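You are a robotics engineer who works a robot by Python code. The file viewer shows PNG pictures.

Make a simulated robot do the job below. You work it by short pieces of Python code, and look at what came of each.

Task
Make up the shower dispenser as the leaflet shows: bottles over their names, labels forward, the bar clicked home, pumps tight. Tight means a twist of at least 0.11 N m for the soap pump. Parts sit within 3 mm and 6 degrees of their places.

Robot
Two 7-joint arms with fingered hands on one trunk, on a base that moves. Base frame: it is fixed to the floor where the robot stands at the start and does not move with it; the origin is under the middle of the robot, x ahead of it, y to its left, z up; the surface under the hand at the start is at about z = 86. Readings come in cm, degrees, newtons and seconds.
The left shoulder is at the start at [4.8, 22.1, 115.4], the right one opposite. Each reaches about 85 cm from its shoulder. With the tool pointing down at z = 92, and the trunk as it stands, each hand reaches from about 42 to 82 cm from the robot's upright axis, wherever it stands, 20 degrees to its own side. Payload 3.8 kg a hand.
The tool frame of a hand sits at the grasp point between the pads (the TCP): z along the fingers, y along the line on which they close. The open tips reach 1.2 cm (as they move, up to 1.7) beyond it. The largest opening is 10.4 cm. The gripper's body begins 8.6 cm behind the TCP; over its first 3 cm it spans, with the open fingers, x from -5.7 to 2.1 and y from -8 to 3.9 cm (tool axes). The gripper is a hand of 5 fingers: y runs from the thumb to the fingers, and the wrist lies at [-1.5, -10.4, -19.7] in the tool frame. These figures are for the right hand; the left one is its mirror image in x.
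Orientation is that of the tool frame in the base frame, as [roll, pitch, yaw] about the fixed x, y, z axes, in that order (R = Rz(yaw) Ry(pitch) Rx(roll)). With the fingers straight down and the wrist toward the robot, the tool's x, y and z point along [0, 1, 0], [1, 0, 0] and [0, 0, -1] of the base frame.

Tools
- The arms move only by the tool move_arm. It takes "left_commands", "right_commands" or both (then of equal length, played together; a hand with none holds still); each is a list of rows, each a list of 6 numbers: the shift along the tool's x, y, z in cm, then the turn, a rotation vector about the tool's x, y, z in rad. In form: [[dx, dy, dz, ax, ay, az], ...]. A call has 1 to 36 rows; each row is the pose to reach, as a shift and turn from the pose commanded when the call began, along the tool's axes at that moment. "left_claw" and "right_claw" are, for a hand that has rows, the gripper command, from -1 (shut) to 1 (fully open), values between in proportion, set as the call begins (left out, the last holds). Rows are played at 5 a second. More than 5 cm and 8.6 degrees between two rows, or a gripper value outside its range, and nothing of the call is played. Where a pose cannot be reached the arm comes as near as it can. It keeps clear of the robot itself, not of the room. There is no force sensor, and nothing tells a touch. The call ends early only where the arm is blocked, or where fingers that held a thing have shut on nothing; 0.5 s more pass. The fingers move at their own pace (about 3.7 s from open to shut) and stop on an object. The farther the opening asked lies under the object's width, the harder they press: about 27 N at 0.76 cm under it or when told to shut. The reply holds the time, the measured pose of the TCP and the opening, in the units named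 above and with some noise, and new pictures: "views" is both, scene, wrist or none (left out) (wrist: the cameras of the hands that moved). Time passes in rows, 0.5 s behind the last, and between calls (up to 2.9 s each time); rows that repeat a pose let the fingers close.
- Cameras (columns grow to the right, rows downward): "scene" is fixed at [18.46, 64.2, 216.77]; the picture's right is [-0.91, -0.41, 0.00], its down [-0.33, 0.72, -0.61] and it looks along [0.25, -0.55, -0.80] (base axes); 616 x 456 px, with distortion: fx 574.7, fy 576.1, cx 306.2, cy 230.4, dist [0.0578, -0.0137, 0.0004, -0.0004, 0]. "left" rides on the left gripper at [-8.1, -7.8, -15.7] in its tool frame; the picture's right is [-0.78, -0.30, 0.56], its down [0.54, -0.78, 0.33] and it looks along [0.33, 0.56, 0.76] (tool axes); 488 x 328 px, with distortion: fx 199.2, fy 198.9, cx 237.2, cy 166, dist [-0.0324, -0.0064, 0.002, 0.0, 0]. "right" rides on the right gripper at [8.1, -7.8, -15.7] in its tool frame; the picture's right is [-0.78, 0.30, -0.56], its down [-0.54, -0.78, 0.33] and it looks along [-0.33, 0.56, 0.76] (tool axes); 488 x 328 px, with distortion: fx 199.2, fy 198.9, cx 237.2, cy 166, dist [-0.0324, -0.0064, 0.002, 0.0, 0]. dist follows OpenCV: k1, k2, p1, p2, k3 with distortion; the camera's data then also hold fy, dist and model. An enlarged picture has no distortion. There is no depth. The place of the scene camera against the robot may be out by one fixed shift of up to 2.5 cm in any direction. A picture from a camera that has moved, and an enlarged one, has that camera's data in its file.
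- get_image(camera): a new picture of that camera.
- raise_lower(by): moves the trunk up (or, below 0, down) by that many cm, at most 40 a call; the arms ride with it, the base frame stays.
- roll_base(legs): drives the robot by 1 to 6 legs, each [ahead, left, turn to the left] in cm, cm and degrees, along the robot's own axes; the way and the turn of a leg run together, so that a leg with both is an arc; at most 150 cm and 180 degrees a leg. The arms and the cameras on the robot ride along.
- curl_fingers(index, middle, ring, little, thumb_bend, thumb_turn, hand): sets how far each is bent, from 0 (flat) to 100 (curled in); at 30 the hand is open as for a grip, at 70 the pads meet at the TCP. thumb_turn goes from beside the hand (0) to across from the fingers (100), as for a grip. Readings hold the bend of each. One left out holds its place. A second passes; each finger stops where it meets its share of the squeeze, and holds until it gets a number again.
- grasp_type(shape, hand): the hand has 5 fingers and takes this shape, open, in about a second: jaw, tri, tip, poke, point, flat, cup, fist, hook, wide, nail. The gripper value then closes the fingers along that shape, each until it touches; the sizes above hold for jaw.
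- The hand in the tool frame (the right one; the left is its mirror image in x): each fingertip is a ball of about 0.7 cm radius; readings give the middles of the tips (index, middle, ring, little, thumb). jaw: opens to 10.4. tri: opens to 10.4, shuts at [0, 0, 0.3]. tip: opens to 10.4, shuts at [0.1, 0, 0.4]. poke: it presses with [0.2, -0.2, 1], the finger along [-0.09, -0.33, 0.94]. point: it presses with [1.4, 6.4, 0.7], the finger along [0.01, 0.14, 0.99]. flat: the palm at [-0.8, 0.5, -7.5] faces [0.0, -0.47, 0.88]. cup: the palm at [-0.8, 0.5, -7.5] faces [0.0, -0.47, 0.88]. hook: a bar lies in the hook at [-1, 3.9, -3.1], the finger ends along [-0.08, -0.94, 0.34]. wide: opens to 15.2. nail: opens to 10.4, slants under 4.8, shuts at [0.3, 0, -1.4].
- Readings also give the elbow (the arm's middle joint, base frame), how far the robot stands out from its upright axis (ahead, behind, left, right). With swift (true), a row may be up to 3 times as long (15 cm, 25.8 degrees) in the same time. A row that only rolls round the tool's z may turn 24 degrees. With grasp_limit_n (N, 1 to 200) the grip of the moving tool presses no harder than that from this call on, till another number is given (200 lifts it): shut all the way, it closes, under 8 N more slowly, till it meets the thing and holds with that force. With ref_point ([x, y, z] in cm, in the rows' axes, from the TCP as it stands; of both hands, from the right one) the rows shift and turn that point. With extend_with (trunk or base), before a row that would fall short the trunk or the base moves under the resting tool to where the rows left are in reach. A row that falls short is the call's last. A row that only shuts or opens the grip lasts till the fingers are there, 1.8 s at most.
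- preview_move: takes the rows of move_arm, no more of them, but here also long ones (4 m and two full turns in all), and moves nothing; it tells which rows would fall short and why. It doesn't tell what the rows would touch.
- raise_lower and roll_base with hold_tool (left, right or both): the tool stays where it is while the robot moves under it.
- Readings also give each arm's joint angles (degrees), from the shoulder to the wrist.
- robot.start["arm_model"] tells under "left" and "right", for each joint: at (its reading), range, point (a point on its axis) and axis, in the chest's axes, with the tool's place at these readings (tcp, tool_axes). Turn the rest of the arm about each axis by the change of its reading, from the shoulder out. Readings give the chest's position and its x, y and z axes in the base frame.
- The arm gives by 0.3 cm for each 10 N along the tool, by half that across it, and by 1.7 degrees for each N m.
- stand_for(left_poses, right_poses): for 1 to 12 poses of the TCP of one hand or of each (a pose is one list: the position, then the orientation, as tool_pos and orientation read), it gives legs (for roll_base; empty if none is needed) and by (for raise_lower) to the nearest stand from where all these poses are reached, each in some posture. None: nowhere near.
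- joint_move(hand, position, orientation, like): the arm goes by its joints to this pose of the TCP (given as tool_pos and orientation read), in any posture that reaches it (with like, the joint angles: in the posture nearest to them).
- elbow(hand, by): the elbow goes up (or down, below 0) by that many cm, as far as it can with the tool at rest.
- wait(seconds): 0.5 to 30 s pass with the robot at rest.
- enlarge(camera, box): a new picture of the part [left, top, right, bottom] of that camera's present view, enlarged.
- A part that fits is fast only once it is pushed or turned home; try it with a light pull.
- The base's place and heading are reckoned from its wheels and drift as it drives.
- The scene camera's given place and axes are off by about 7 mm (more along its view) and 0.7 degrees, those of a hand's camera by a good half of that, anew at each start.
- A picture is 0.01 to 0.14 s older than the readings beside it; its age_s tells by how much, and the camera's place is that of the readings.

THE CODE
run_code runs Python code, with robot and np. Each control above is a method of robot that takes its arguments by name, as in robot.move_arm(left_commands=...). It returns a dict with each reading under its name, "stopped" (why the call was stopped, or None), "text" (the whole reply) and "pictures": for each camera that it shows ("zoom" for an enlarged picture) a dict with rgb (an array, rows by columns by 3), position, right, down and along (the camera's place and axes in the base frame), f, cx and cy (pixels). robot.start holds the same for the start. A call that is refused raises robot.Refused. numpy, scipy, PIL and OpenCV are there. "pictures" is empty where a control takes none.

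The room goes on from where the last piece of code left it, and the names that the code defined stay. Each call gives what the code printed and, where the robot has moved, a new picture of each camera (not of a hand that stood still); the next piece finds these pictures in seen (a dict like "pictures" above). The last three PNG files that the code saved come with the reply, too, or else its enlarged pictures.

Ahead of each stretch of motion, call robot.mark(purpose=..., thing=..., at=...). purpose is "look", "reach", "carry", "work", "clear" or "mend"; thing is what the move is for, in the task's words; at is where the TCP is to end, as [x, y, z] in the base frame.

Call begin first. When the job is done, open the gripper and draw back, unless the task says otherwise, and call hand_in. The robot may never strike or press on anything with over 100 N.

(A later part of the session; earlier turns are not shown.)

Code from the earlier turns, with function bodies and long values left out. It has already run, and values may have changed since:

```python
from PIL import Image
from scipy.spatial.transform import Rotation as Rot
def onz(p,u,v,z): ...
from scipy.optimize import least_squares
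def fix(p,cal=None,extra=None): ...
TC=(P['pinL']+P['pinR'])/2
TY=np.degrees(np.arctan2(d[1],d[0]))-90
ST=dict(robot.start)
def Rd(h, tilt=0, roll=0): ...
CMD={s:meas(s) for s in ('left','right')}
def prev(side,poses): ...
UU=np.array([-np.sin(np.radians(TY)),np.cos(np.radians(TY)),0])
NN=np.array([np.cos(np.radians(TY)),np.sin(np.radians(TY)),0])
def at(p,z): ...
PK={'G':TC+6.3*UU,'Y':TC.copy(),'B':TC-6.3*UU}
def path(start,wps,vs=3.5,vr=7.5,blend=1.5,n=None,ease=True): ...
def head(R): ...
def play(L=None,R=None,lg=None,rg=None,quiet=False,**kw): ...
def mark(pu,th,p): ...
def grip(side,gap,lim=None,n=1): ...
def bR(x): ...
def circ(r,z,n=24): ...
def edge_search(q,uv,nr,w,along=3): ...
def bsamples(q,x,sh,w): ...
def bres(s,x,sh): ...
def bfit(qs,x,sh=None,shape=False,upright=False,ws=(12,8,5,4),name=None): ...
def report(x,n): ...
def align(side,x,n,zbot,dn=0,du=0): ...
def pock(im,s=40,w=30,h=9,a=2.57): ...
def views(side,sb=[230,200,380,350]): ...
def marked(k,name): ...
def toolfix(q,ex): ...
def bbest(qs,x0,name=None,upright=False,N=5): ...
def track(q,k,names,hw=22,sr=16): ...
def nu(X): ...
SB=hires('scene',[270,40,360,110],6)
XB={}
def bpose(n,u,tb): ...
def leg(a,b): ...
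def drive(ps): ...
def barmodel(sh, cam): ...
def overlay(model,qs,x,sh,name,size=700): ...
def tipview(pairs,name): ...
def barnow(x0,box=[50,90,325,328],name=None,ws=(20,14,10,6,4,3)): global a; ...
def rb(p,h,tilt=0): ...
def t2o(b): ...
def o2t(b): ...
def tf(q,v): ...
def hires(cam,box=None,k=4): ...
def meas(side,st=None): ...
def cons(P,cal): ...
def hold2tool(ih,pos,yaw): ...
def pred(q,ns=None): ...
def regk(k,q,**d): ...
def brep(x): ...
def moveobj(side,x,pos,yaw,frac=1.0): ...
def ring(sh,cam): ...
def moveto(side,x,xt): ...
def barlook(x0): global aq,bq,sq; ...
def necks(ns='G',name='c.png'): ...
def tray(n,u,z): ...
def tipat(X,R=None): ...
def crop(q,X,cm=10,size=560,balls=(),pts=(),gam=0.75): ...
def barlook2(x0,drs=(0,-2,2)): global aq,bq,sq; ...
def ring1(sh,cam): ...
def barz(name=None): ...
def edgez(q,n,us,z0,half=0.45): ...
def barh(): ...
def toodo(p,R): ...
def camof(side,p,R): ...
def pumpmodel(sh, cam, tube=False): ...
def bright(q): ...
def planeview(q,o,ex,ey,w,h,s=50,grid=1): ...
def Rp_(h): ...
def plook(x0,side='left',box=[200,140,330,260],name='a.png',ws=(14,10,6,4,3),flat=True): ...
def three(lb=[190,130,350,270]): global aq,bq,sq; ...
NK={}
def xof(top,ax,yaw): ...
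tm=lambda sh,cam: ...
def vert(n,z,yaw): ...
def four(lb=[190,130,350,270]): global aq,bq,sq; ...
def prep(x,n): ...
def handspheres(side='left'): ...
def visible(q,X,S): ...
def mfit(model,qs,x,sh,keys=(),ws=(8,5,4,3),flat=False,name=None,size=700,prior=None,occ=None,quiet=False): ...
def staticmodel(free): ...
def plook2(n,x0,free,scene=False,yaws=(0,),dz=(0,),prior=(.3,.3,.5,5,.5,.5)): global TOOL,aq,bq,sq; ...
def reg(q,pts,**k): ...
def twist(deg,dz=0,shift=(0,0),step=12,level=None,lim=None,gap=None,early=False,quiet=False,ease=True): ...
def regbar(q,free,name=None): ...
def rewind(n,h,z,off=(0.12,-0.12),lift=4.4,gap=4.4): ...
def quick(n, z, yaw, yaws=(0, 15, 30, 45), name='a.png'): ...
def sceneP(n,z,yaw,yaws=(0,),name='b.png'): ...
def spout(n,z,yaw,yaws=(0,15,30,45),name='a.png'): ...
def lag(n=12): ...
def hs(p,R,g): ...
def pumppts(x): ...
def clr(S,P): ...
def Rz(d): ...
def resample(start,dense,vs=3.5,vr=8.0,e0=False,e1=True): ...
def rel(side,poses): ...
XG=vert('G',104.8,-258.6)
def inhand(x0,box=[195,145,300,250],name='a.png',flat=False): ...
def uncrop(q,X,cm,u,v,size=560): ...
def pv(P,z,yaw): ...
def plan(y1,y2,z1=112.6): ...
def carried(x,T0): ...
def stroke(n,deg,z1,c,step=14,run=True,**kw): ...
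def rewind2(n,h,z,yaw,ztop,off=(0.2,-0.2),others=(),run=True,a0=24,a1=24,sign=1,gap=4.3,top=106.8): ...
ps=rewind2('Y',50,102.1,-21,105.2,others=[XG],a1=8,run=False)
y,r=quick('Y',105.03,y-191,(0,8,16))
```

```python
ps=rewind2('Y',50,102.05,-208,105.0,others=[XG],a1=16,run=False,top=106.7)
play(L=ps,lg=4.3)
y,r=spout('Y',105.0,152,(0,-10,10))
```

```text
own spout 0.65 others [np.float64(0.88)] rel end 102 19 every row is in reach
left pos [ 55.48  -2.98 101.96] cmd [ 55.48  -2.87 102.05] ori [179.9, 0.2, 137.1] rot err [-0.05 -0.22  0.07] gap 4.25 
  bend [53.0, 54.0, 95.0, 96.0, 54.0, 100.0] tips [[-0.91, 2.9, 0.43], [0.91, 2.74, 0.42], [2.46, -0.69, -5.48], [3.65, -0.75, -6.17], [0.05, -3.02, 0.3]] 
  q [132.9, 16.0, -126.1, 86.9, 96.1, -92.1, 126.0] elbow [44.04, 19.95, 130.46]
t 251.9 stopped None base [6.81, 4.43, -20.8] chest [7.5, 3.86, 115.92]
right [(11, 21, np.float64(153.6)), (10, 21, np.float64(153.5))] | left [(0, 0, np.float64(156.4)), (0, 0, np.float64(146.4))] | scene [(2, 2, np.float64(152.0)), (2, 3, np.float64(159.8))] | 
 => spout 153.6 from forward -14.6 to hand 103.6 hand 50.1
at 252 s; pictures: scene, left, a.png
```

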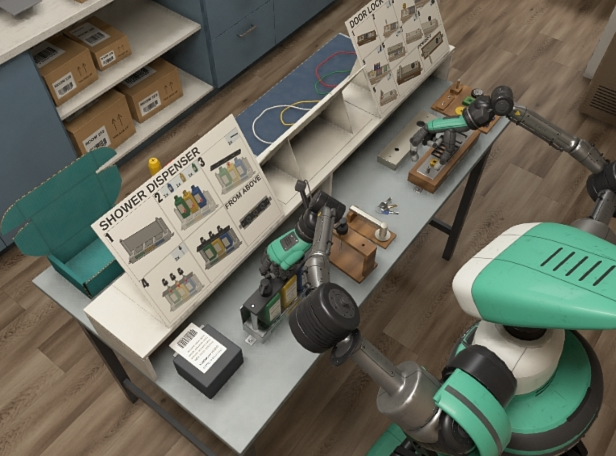

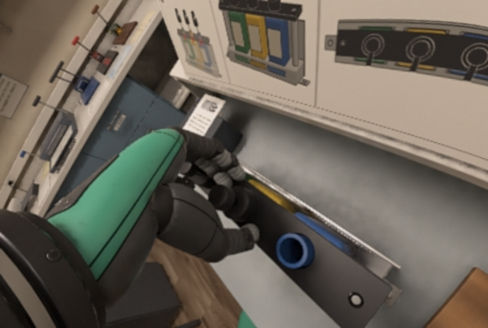

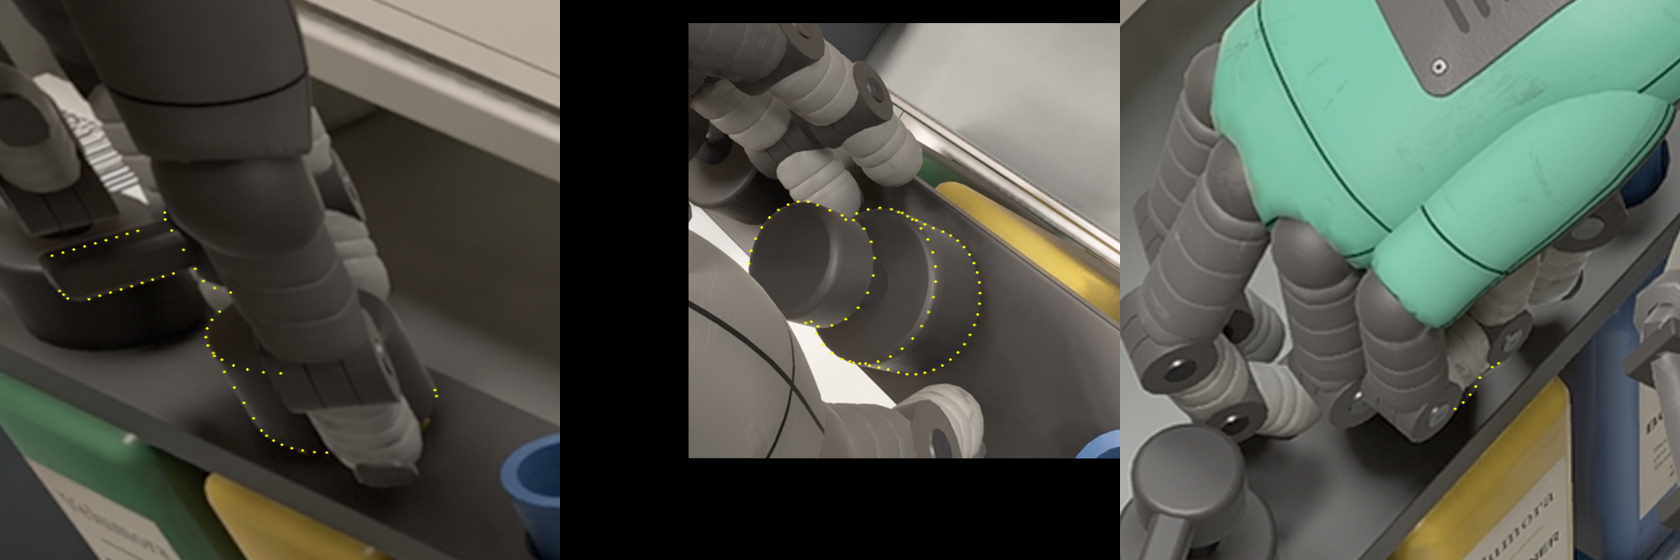

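```python
grip('left',0,12)
stroke('Y',-191,101.9,(0.2,-0.2))
x=sceneP('Y',104.9,-38,(0,10,20))
```

```text
left pos [ 55.51  -2.99 101.92] cmd [ 55.48  -2.87 102.05] ori [179.8, 0.2, 137.0] rot err [ 0.02 -0.28 -0.03] gap 2.31 
  bend [62.0, 61.0, 98.0, 100.0, 60.0, 100.0] tips [[-0.87, 1.76, 0.47], [0.95, 1.87, 0.42], [2.45, -0.74, -5.93], [3.53, -0.73, -6.77], [0.11, -2.13, 0.32]] 
  q [132.9, 16.0, -126.2, 87.0, 96.1, -92.0, 126.0] elbow [44.04, 19.95, 130.46]
t 253.5 stopped None base [6.81, 4.43, -20.8] chest [7.51, 3.86, 115.91]
left pos [ 55.44  -2.67 101.83] cmd [ 55.48  -2.87 101.9 ] ori [179.6, -0.3, -53.9] rot err [-0.48  0.12  0.07] gap 2.19 
  bend [62.0, 62.0, 100.0, 100.0, 60.0, 100.0] tips [[-0.98, 1.65, 0.41], [0.82, 1.79, 0.34], [2.51, -0.4, -6.65], [3.65, -0.56, -7.1], [-0.13, -2.1, 0.26]] 
  q [107.1, 28.1, -96.6, 55.3, 135.5, -96.0, -93.4] elbow [48.11, 24.2, 119.39]
t 256.9 stopped None base [6.81, 4.44, -20.8] chest [7.55, 3.91, 115.88]
scene [(72, -35), (71, -35), (63, -13)] top [  0.08   0.02 104.92] collar bottom [  0.08   0.02 100.64] spout -35.4 (from forward 156.4) tilt [0. 0.]
at 257 s; pictures: scene, left, b.png
```

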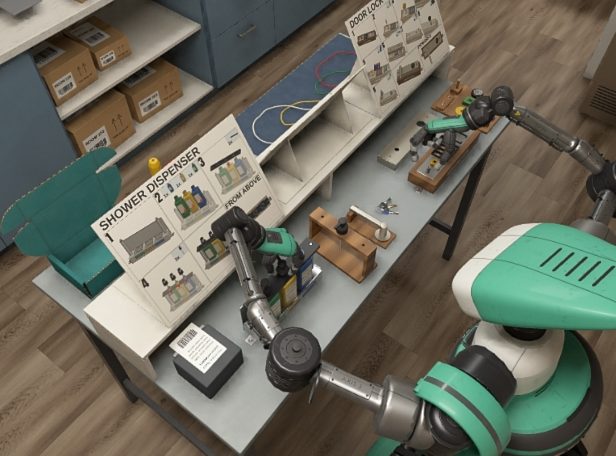

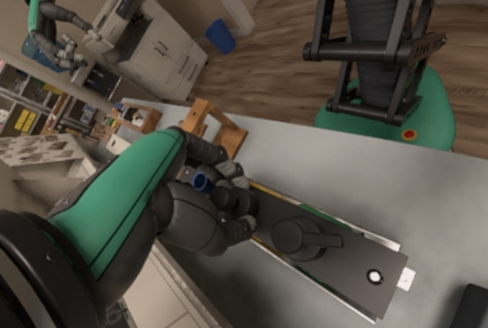

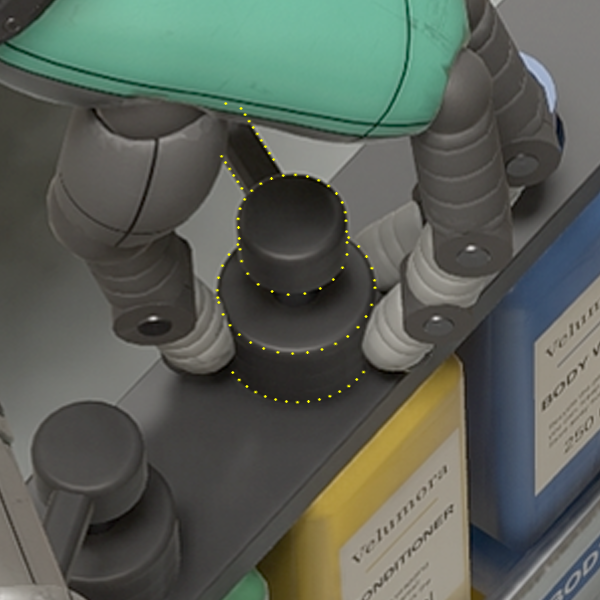

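```python
ps=rewind2('Y',54,102.0,-35.4,104.9,others=[XG],a1=16,run=False,top=106.6)
play(L=ps,lg=4.3)
y,r=quick('Y',104.9,-35.4,(0,-8,8),name='b.png')
assert not ST['stopped'] and abs(r+89)<10
grip('left',0,18)
y,r=quick('Y',104.9,y,(0,),name='b.png')
stroke('Y',-140,101.92,(0.2,-0.2))
y,r=quick('Y',104.8,y-140,(0,8,16)); lag(1)
```

```text
own spout 0.65 others [np.float64(0.74)] rel end -89.4 20 every row is in reach
left pos [ 55.49  -3.04 101.88] cmd [ 55.48  -2.87 102.  ] ori [-179.8, 0.0, 141.2] rot err [-0.16  0.12  0.17] gap 4.22 
  bend [53.0, 54.0, 95.0, 96.0, 54.0, 100.0] tips [[-0.91, 2.9, 0.31], [0.94, 2.92, 0.42], [2.49, -0.71, -5.63], [3.61, -0.89, -6.27], [0.07, -3.01, 0.32]] 
  q [133.7, 13.9, -127.8, 84.9, 99.7, -92.8, 128.4] elbow [43.67, 18.85, 131.01]
t 262.6 stopped None base [6.81, 4.43, -20.8] chest [7.5, 3.91, 115.71]
[(51, -37), (50, -37), (36, -48)] spout -36.5 from forward 155.3, to hand -90.8, hand 54.2 in hand [ 0.03  0.11 -3.12]
left pos [ 55.52  -3.01 101.84] cmd [ 55.48  -2.87 102.  ] ori [-179.9, 0.0, 141.2] rot err [-0.08  0.06  0.17] gap 2.3 
  bend [61.0, 61.0, 99.0, 99.0, 61.0, 100.0] tips [[-0.9, 1.81, 0.39], [0.86, 1.94, 0.4], [2.39, -0.7, -6.09], [3.61, -0.74, -6.62], [-0.02, -1.91, 0.32]] 
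  q [133.7, 13.9, -127.8, 84.9, 99.6, -92.8, 128.4] elbow [43.87, 19.07, 130.77]
t 264.1 stopped None base [6.81, 4.43, -20.8] chest [7.52, 3.92, 115.71]
[(42, -38)] spout -38.1 from forward 153.6, to hand -92.4, hand 54.2 in hand [ 0.1   0.01 -3.07]
left pos [ 55.46  -2.7  101.72] cmd [ 55.48  -2.87 101.92] ori [179.9, 0.0, 1.2] rot err [-0.1  -0.01  0.17] gap 2.17 
  bend [62.0, 62.0, 100.0, 100.0, 61.0, 100.0] tips [[-0.76, 1.81, 0.43], [0.84, 1.82, 0.24], [2.51, -0.5, -6.45], [3.64, -0.54, -7.19], [-0.14, -1.99, 0.32]] 
  q [116.4, 48.2, -105.4, 89.5, 122.4, -57.0, -34.7] elbow [45.49, 34.24, 121.41]
t 266.7 stopped None base [6.81, 4.43, -20.8] chest [7.5, 3.96, 115.73]
[(42, -174), (42, -174), (24, -162)] spout -173.9 from forward 17.9, to hand -88.1, hand -85.7 in hand [ 0.09 -0.02 -2.99]
rot lag [-0.25  0.01  0.29] sd [0. 0. 0.] pos [-0.06  0.29 -0.1 ] sd [0. 0. 0.]
at 267 s; pictures: scene, left, b.png, a.png
```

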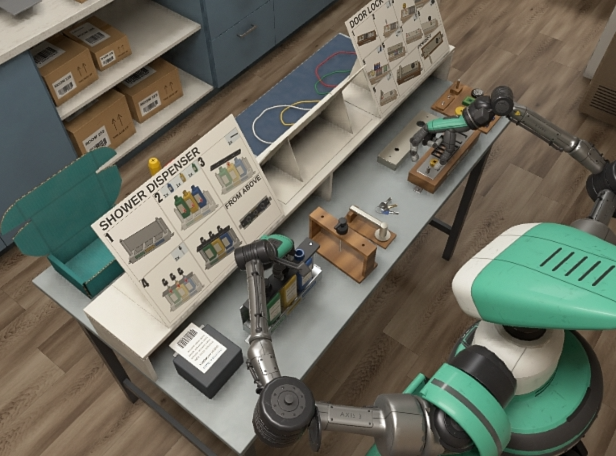

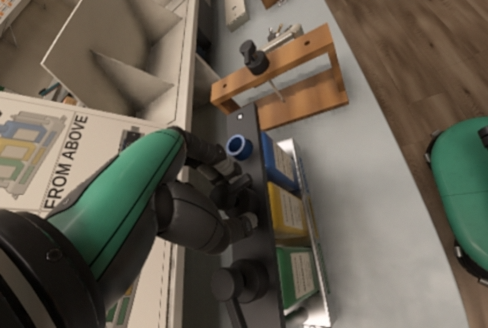

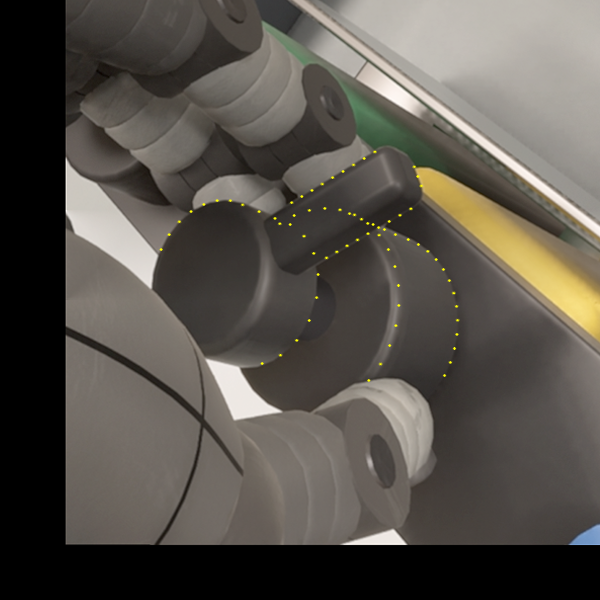

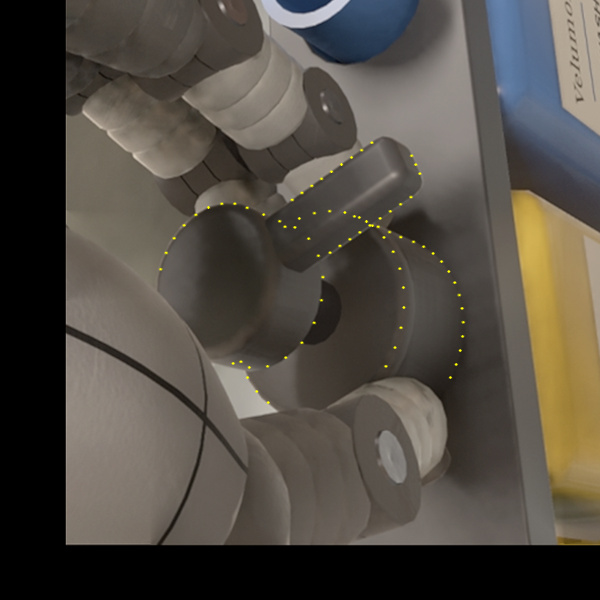

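```python
stroke('Y',-23,101.95,(0.2,-0.2),step=7)
y,r=quick('Y',104.8,y-18,(0,8,-6)); lag(1)
x=sceneP('Y',104.8,y)
```

```text
left pos [ 55.5   -2.69 101.7 ] cmd [ 55.48  -2.87 101.95] ori [179.9, 0.0, -21.1] rot err [-0.09  0.03  0.87] gap 2.21 
  bend [61.0, 62.0, 100.0, 100.0, 61.0, 100.0] tips [[-0.76, 1.81, 0.43], [0.84, 1.82, 0.24], [2.51, -0.4, -6.52], [3.64, -0.54, -7.19], [-0.31, -2.01, 0.26]] 
  q [110.8, 41.9, -99.7, 76.5, 131.8, -71.8, -61.6] elbow [46.83, 30.99, 120.36]
t 268.2 stopped None base [6.81, 4.43, -20.8] chest [7.39, 3.88, 115.89]
[(52, -192), (50, -192), (39, -182)] spout -192.2 from forward -0.4, to hand -83.8, hand -108.3 in hand [ 0.05 -0.06 -3.06]
rot lag [-0.3   0.02  0.66] sd [0. 0. 0.] pos [-0.14  0.38 -0.16] sd [0. 0. 0.]
scene [(40, -192)] top [  0.     0.   104.91] collar bottom [  0.     0.   100.63] spout -192.5 (from forward -0.7) tilt [ 0. -0.]
at 268 s; pictures: scene, left, a.png, b.png
```

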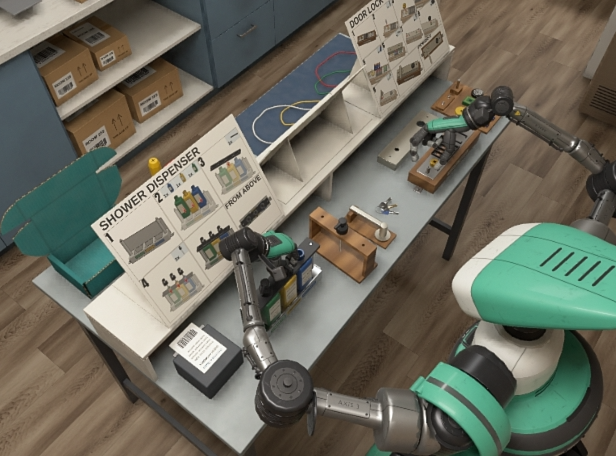

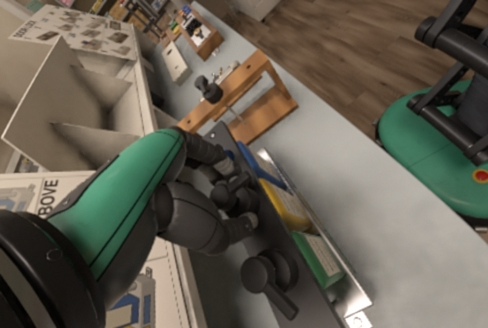

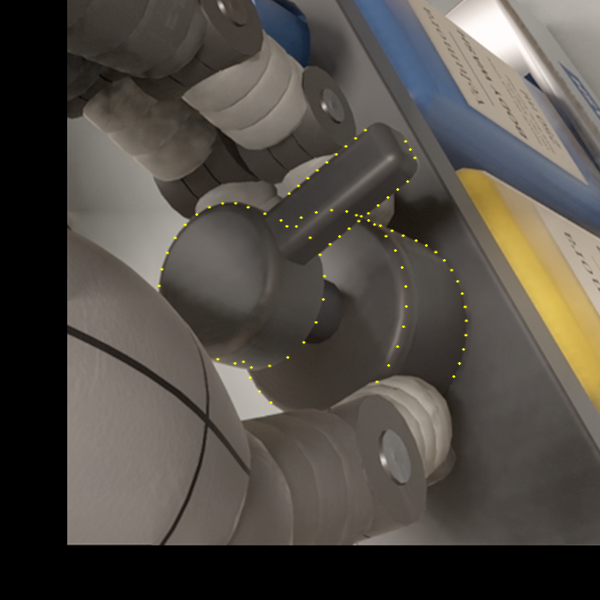

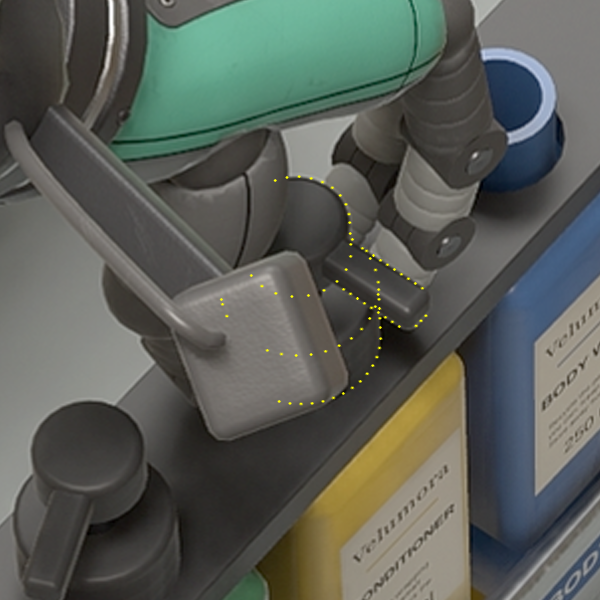

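```python
import types
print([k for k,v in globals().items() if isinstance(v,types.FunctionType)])
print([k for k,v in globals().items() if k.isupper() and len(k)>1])
S=bright(fix(hires('scene',[230,235,335,350],6))); Image.fromarray(S['rgb']).resize((1050,1150),Image.LANCZOS).save('a.png')
L=bright(fix(hires('left',[200,110,400,328],5))); Image.fromarray(L['rgb']).save('b.png')
```

```text
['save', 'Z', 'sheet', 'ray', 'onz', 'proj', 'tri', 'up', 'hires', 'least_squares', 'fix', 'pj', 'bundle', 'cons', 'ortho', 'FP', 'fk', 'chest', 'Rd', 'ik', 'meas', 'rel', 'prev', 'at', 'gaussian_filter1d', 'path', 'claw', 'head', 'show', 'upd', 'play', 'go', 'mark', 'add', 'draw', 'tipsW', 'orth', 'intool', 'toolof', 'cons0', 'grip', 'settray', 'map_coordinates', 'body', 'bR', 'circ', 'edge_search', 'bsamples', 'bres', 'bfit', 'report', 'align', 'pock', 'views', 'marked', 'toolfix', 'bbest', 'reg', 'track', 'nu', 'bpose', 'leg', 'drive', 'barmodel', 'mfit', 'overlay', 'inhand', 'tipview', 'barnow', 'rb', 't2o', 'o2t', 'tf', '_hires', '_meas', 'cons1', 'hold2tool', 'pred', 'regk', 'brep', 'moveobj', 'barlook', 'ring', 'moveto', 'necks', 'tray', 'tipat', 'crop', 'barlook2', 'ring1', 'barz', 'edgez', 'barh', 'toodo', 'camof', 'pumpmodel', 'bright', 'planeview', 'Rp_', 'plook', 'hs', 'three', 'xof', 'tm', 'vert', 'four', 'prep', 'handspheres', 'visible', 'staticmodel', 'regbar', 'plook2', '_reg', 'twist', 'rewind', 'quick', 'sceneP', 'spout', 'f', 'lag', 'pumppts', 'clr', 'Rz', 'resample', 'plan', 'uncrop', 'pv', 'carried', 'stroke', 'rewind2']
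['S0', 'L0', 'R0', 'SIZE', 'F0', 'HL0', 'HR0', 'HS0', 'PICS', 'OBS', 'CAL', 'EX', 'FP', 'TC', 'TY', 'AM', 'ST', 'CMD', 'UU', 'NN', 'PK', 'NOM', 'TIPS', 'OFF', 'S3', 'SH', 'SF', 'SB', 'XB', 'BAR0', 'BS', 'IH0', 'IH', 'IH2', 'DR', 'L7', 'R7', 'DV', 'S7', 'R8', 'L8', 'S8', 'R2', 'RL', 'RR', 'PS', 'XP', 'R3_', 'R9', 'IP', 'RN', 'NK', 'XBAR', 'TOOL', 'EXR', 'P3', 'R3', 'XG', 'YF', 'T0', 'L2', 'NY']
at 268 s; pictures: a.png, b.png
```

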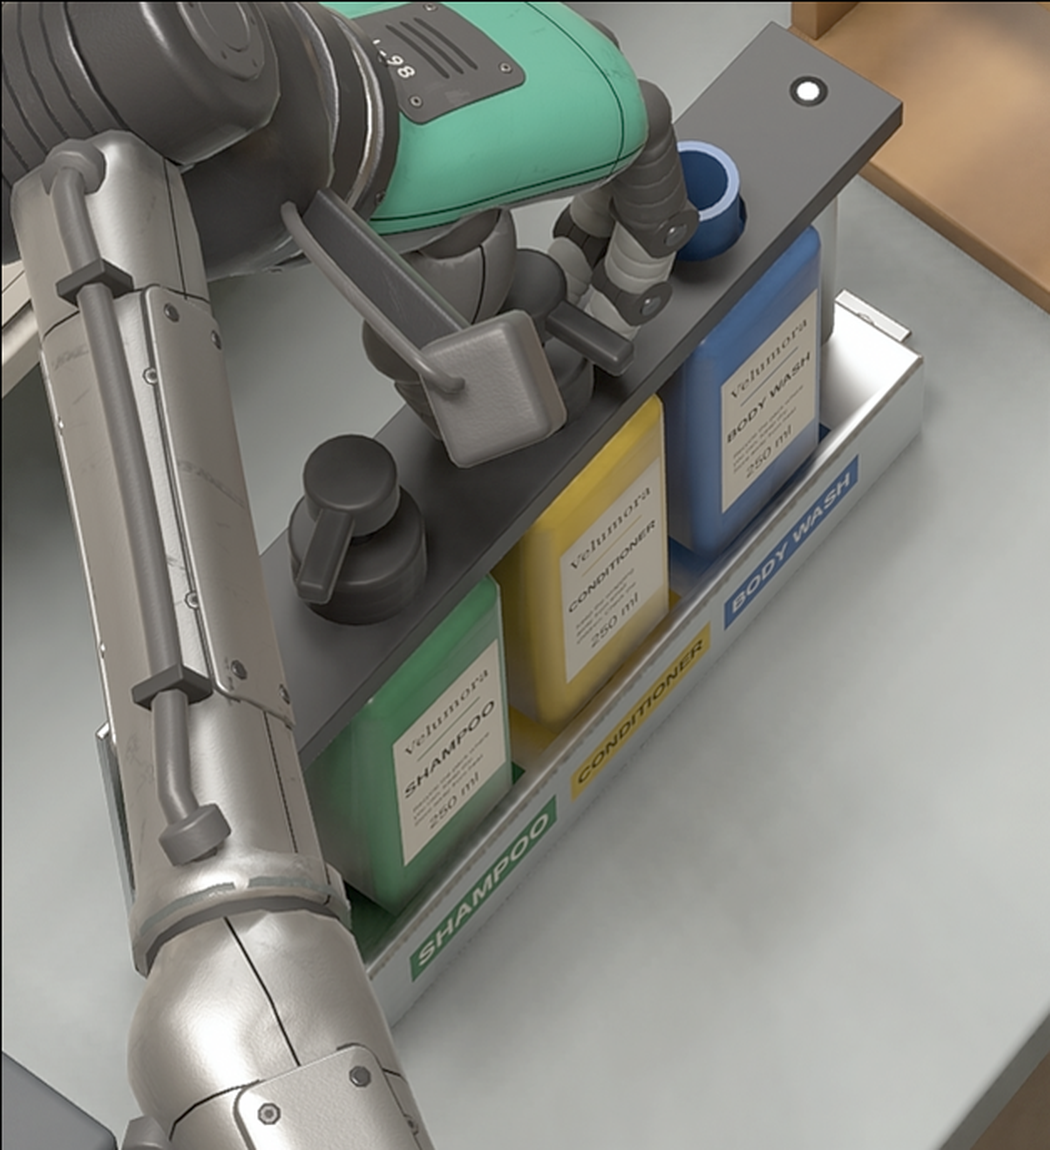

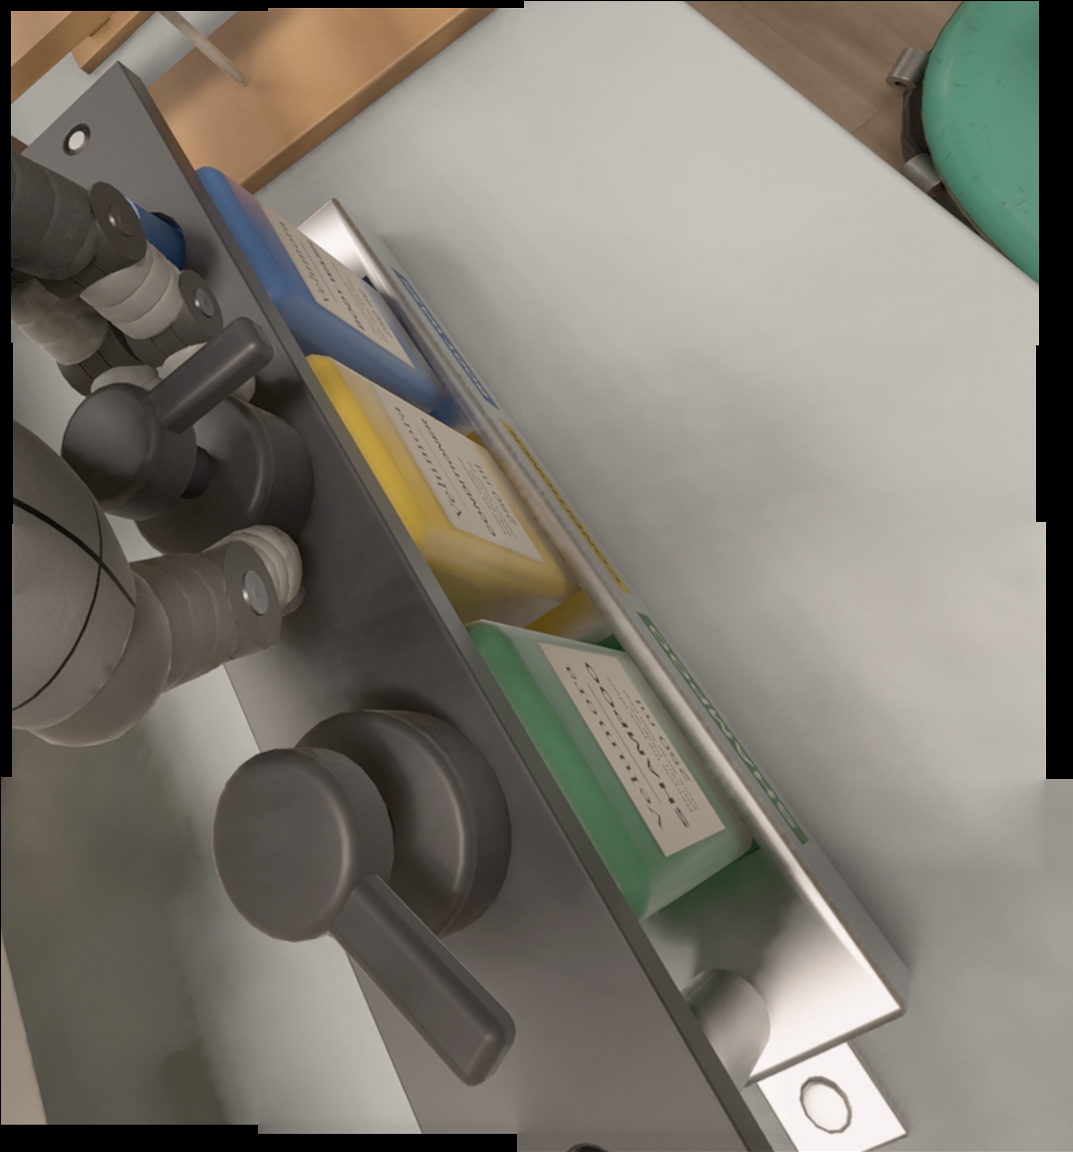

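```python
def edgeyaw(q,a,b,z,w=5,n=40):
    a=np.array(a,float); b=np.array(b,float); uv=a+(b-a)*np.linspace(.08,.92,n)[:,None]; t=(b-a)/np.linalg.norm(b-a); nr=np.tile([t[1],-t[0]],(n,1))
    e,ok=edge_search(q,uv,nr,w,2); P=np.array([nu(onz(q,u,v,z)-at(TC,0)) for u,v in e[ok]])
    o=least_squares(lambda v:(P[:,0]-v[0]-v[1]*(P[:,1]-P[:,1].mean()))/0.02,[P[:,0].mean(),0],loss='cauchy')
    return round(-np.degrees(np.arctan(o.x[1])),1),round(o.x[0],2),round(P[:,1].mean(),2),int(ok.sum())
k=S['rgb'].shape[1]/1050
for nm,l,s in(('G',((540,643),(668,855)),((394,745),(496,638))),('Y',((366,388),(455,533)),((561,563),(660,455))),('B',((258,192),(315,301)),((721,383),(817,288)))):
    print(nm,edgeyaw(L,*l,96),edgeyaw(S,*(np.array(s)*k),96,3))
print('bar',edgeyaw(L,(120,62),(752,1152),100.5),edgeyaw(S,np.array((903,103))*k,np.array((298,750))*k,100.5,3))
print(XB, PK, SB)
```

```text
G (np.float64(-1.7), np.float64(-2.13), np.float64(6.65), 40) (np.float64(-1.5), np.float64(-1.93), np.float64(5.85), 40)
Y (np.float64(-1.5), np.float64(-2.03), np.float64(-0.19), 40) (np.float64(-1.3), np.float64(-1.84), np.float64(-0.66), 40)
B (np.float64(-1.9), np.float64(-2.14), np.float64(-7.19), 40) (np.float64(-1.7), np.float64(-1.9), np.float64(-7.13), 40)
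bar (np.float64(-0.1), np.float64(-2.02), np.float64(3.12), 40) (np.float64(0.2), np.float64(-2.09), np.float64(-0.32), 40)
{'G': array([ 56.62,   3.66, 101.92, -12.39,  -0.  ,  -0.  ]), 'Y': array([ 54.99,  -2.61, 102.17, -11.08,   0.  ,   0.  ]), 'B': array([ 53.91,  -8.8 , 102.15, -11.35,  -0.  ,  -0.  ])} {'G': array([ 56.58,   3.72, 100.43]), 'Y': array([ 55.27,  -2.54, 100.43]), 'B': array([ 53.97,  -8.81, 100.43])} {'rgb': array([[[  0,   0,   0],
        [  0,   0,   0],
        [  0,   0,   0],
        ...,
        [  0,   0,   0],
        [  0,   0,   0],
        [  0,   0,   0]],

       [[  0,   0,   0],
        [ 62,  69,  72],
        [ 61,  68,  71],
        ...,
        [ 73,  52,  35],
        [ 73,  52,  34],
        [ 75,  53,  36]],

       [[  0,   0,   0],
        [ 62,  69,  72],
        [ 62,  69,  73],
        ...,
        [ 74,  52,  35],
        [ 74,  53,  35],
        [ 74,  53,  36]],

       ...,

       [[  0,   0,   0],
        [ 74,  89, 104],
        [ 75,  90, 105],
        ...,
        [169, 161, 147],
        [168, 159, 146],
        [165, 158, 143]],

       [[  0,   0,   0],
        [ 75,  89, 104],
        [ 74,  88, 104],
        ...,
        [169, 160, 146],
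        [166, 158, 143],
        [165, 156, 142]],

       [[  0,   0,   0],
        [ 75,  88, 104],
        [ 74,  88, 103],
        ...,
        [170, 161, 147],
        [168, 159, 144],
        [166, 157, 143]]], shape=(455, 615, 3), dtype=uint8), 'f': 3448.2000000000003, 'cx': 216.30000000000004, 'cy': 1135.8, 'cam': 'scene', 'position': array([ 18.46,  64.2 , 216.77]), 'right': array([-0.91, -0.41,  0.  ]), 'down': array([-0.33,  0.72, -0.61]), 'along': array([ 0.25, -0.55, -0.8 ]), 'spread': array([0., 0., 0.]), 'n': 1}
at 268 s; pictures: none, as the robot has not moved
```

```python
XY=vert('Y',104.8,TY+180)
def cen(n,z,off=(0.2,-0.2)): return at(NK[n],z)+off[0]*NN+off[1]*UU
p,R=CMD['left']; h0=head(R); OG=(0.18,-0.16)
ps=[(p,Rz(2)@R),(p,Rz(4)@R),(p+[0,0,.15],Rz(5)@R)]
ps+=resample(ps[-1],path(ps[-1],[(at(p,106.9),Rd(h0)),(cen('G',106.9,OG),Rd(-143)),(cen('G',102.0,OG),Rd(-150))],blend=1.0,n=200,ease=False),vs=1.8)
print([ (clr(hs(*q,4.3),pumppts(XY))[0],clr(hs(*q,4.3),pumppts(XG))[0]) for q in ps], prev('left',ps).split('\n')[0])
```

```text
[(np.float64(0.23), np.float64(0.45)), (np.float64(0.21), np.float64(0.43)), (np.float64(0.21), np.float64(0.46)), (np.float64(0.72), np.float64(0.95)), (np.float64(0.78), np.float64(1.76)), (np.float64(1.6), np.float64(2.19)), (np.float64(1.03), np.float64(1.37)), (np.float64(1.11), np.float64(1.02)), (np.float64(1.12), np.float64(1.06)), (np.float64(2.08), np.float64(1.47)), (np.float64(1.98), np.float64(0.98)), (np.float64(1.54), np.float64(0.92)), (np.float64(1.46), np.float64(0.42)), (np.float64(0.97), np.float64(0.42))] every row is in reach
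at 268 s; pictures: scene
```

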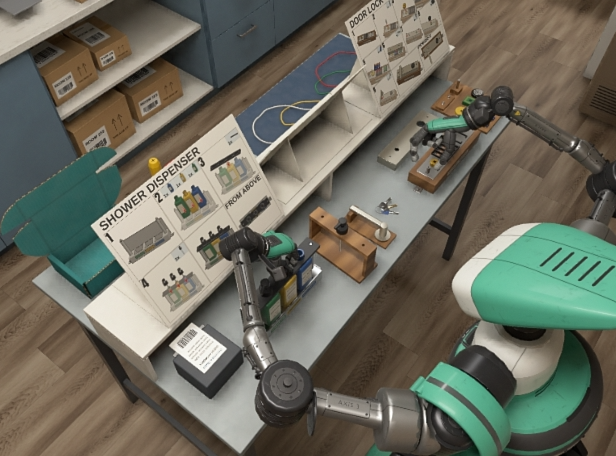

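```python
mark('mend','soap pump on the shampoo bottle (spout not forward)',ps[-1][0])
play(L=ps,lg=4.0)
y,r=quick('G',104.8,101.4,(0,-8,8))
x=sceneP('Y',104.8,TY+180)
```

```text
left pos [ 56.7    3.62 101.89] cmd [ 56.7    3.52 102.  ] ori [-180.0, 0.0, -62.7] rot err [ 0.   -0.    0.27] gap 4.05 
  bend [54.0, 55.0, 95.0, 96.0, 54.0, 100.0] tips [[-0.87, 2.78, 0.43], [0.93, 2.65, 0.36], [2.53, -0.7, -5.52], [3.6, -0.77, -6.19], [0.01, -2.86, 0.3]] 
  q [107.3, 31.7, -97.0, 52.6, 133.1, -105.4, -105.4] elbow [47.65, 25.97, 119.36]
t 271.4 stopped None base [6.81, 4.43, -20.8] chest [7.4, 3.83, 115.85]
[(53, 101), (52, 101), (47, 109)] spout 100.8 from forward -67.5, to hand -109.6, hand -149.7 in hand [-0.07 -0.17 -2.95]
scene [(32, 168)] top [ -0.    -0.   104.76] collar bottom [ -0.    -0.   100.47] spout 168.3 (from forward 0.0) tilt [0. 0.]
at 271 s; pictures: scene, left, a.png, b.png
```

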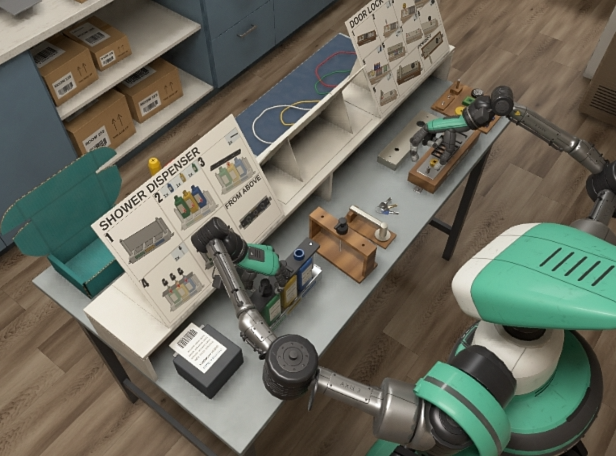

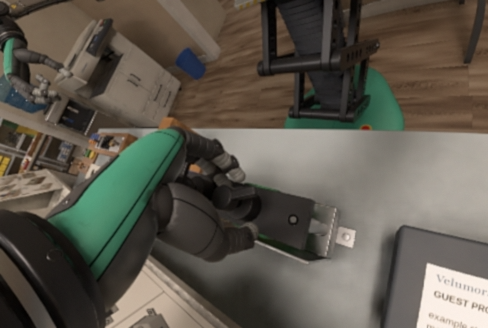

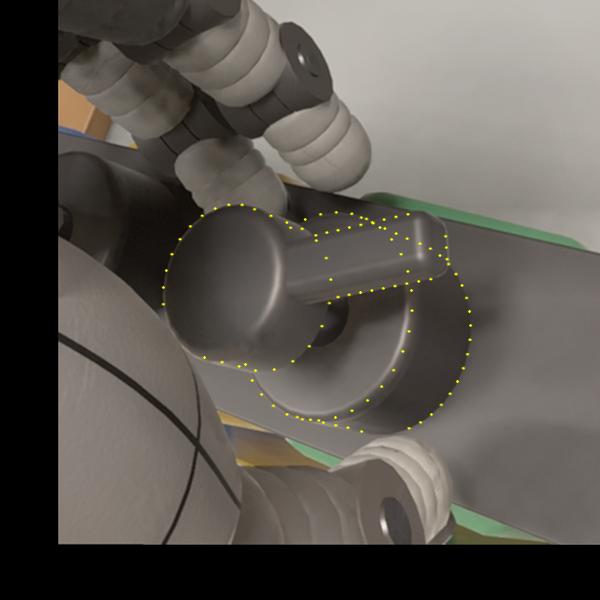

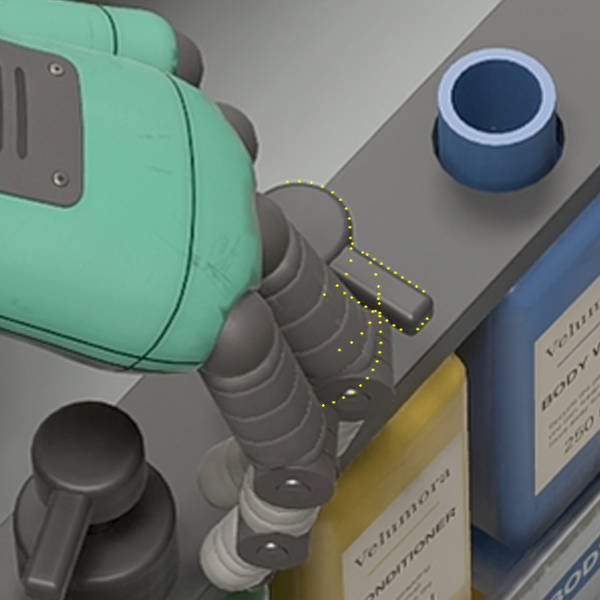

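```python
grip('left',0,18)
stroke('G',30,102.03,OG,step=10)
y,r=quick('G',104.8,y+28,(0,-10,-20)); lag(1)
```

```text
left pos [ 56.71   3.62 101.87] cmd [ 56.7    3.52 102.  ] ori [179.9, 0.0, -62.5] rot err [-0.05  0.09  0.47] gap 2.22 
  bend [62.0, 62.0, 99.0, 100.0, 60.0, 100.0] tips [[-0.98, 1.8, 0.41], [0.86, 1.8, 0.39], [2.44, -0.73, -6.12], [3.59, -0.73, -6.61], [-0.1, -2.17, 0.31]] 
  q [107.2, 31.6, -96.9, 52.4, 133.2, -105.5, -105.4] elbow [47.75, 25.69, 119.55]
t 273.2 stopped None base [6.81, 4.43, -20.8] chest [7.36, 3.97, 115.87]
left pos [ 56.65   3.67 101.94] cmd [ 56.7    3.52 102.03] ori [179.8, 0.1, -33.1] rot err [-0.12  0.19 -0.13] gap 2.21 
  bend [63.0, 62.0, 100.0, 100.0, 61.0, 100.0] tips [[-0.95, 1.65, 0.37], [0.98, 1.81, 0.32], [2.57, -0.36, -6.51], [3.7, -0.47, -7.07], [-0.02, -2.13, 0.27]] 
  q [108.6, 44.7, -97.0, 69.9, 133.5, -85.3, -78.0] elbow [46.61, 32.75, 119.36]
t 275.2 stopped None base [6.81, 4.43, -20.8] chest [7.41, 3.82, 115.92]
[(49, 123), (37, 127), (34, 111)] spout 122.9 from forward -45.3, to hand -116.9, hand -120.2 in hand [ 0.09 -0.19 -3.06]
rot lag [-0.31  0.19 -0.2 ] sd [0. 0. 0.] pos [-0.13  0.2  -0.1 ] sd [0. 0. 0.]
at 275 s; pictures: scene, left, a.png
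```

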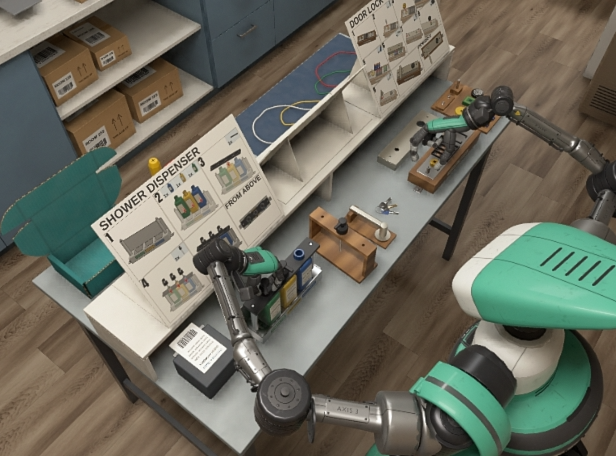

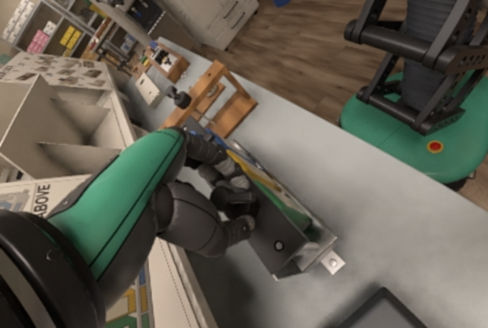

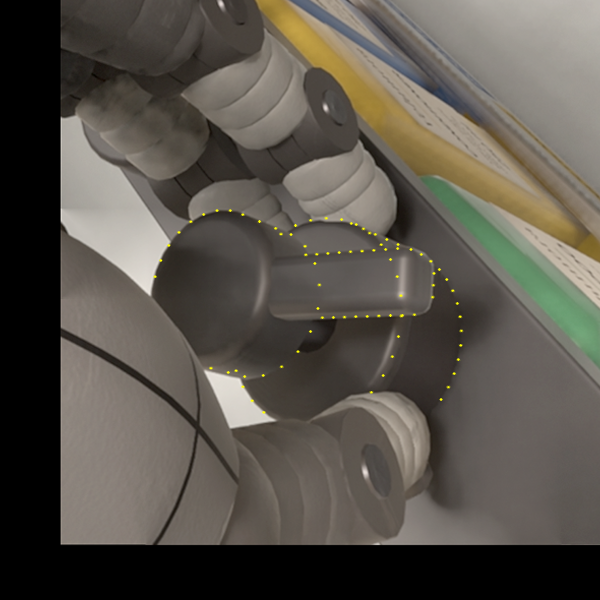

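```python
ps=stroke('G',170,102.18,OG,run=False); print(min(clr(hs(*q,2.4),pumppts(XY))[0] for q in ps), prev('left',ps).split('\n')[0])
play(L=ps)
y,r=quick('G',104.98,y+173,(0,-8,8))
ps=rewind2('G',-150,102.05,y,105.0,off=OG,others=[XY],a0=24,a1=24,run=False,top=106.7,sign=-1,gap=4.1)
```

```text
1.07 every row is in reach
left pos [ 56.66   3.57 102.05] cmd [ 56.7    3.52 102.18] ori [179.8, 0.0, 137.4] rot err [ 0.15 -0.13  0.37] gap 2.32 
  bend [64.0, 62.0, 100.0, 100.0, 59.0, 100.0] tips [[-0.89, 1.58, 0.32], [0.91, 1.86, 0.25], [2.57, -0.36, -6.51], [3.7, -0.47, -7.07], [0.07, -2.06, 0.23]] 
  q [127.9, 31.7, -117.7, 95.2, 83.9, -98.8, 123.6] elbow [45.33, 27.03, 127.24]
t 278.5 stopped None base [6.81, 4.43, -20.8] chest [7.46, 3.85, 115.9]
[(42, 295), (40, 295), (34, 310)] spout 294.8 from forward 126.6, to hand -115.6, hand 50.4 in hand [ 0.11 -0.19 -3.04]
own spout 0.49 others [np.float64(1.02)] rel end 84.78345676590175 19 every row is in reach
at 279 s; pictures: scene, left, a.png
```

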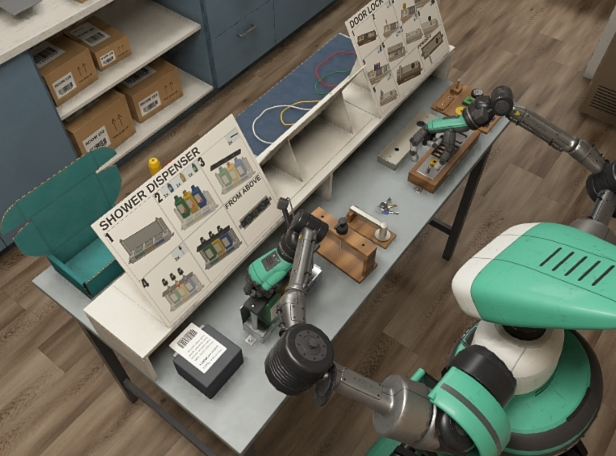

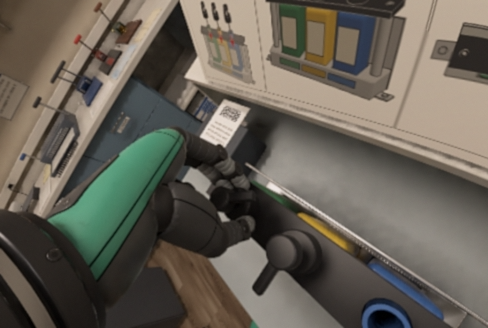

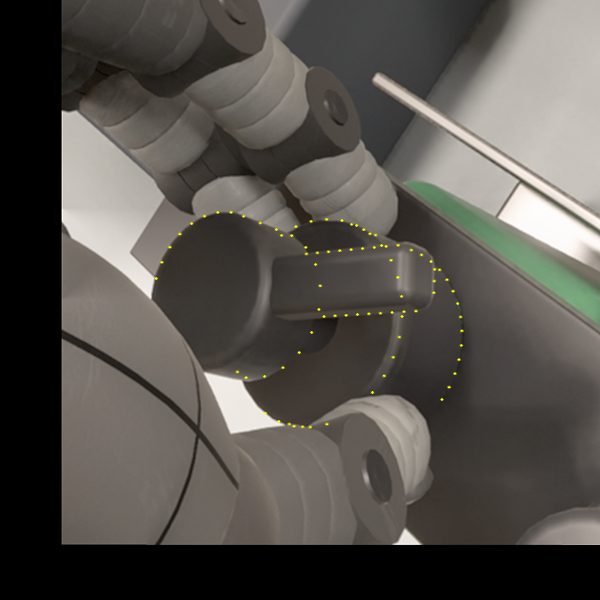

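```python
ps=rewind2('G',-150,102.05,y,105.0,off=OG,others=[XY],a0=24,a1=16,run=False,top=106.7,sign=-1,gap=4.1)
play(L=ps,lg=4.1)
x=sceneP('G',105.0,y,(0,-10,10))
assert not ST['stopped'] and abs(meas('left')[0][2]-102.05)<0.35
grip('left',0,12)
stroke('G',200,102.25,OG)
y,r=spout('G',105.15,y+200,(0,-10,10))
```

```text
own spout 0.49 others [np.float64(1.02)] rel end 84.78345676590175 20 every row is in reach
left pos [ 56.54   3.66 102.03] cmd [ 56.7    3.52 102.05] ori [180.0, 0.0, -62.9] rot err [-0.    0.    0.07] gap 4.12 
  bend [54.0, 54.0, 95.0, 96.0, 54.0, 100.0] tips [[-0.84, 2.75, 0.39], [0.91, 2.79, 0.38], [2.5, -0.68, -5.47], [3.66, -0.84, -6.14], [0.03, -2.91, 0.3]] 
  q [106.6, 31.8, -95.6, 52.6, 132.2, -106.0, -105.1] elbow [47.83, 25.69, 119.38]
t 283.9 stopped None base [6.81, 4.43, -20.8] chest [7.41, 3.84, 115.92]
scene [(94, 298), (85, 282), (84, 305)] top [  0.02   0.   104.97] collar bottom [  0.02   0.   100.69] spout 297.7 (from forward 129.4) tilt [0. 0.]
left pos [ 56.54   3.66 102.01] cmd [ 56.7    3.52 102.05] ori [180.0, 0.0, -62.9] rot err [-0.    0.    0.07] gap 2.43 
  bend [62.0, 61.0, 99.0, 100.0, 60.0, 100.0] tips [[-0.89, 1.71, 0.39], [0.84, 1.89, 0.38], [2.45, -0.72, -6.18], [3.6, -0.73, -6.66], [-0.09, -2.06, 0.27]] 
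  q [106.6, 31.8, -95.6, 52.7, 132.2, -106.0, -105.1] elbow [47.83, 25.69, 119.38]
t 285.6 stopped None base [6.81, 4.43, -20.8] chest [7.42, 3.83, 115.92]
left pos [ 56.69   3.71 102.12] cmd [ 56.7    3.52 102.25] ori [180.0, 0.3, 137.4] rot err [-0.19 -0.23  0.37] gap 2.34 
  bend [63.0, 61.0, 100.0, 100.0, 60.0, 100.0] tips [[-0.94, 1.66, 0.3], [0.84, 1.89, 0.38], [2.45, -0.35, -6.68], [3.71, -0.48, -7.09], [0.01, -1.98, 0.23]] 
  q [126.5, 32.5, -115.6, 95.3, 82.5, -100.0, 123.3] elbow [45.68, 27.54, 126.76]
t 289.3 stopped None base [6.81, 4.43, -20.8] chest [7.43, 3.84, 115.87]
right [(13, 21, np.float64(493.7)), (11, 21, np.float64(494.2))] | left [(2, 6, np.float64(470.9)), (2, 6, np.float64(470.1))] | scene [(0, 0, np.float64(494.8)), (0, 0, np.float64(484.8))] | 
 => spout 493.7 from forward -34.5 to hand 83.4 hand 50.4
at 289 s; pictures: scene, b.png, a.png
```

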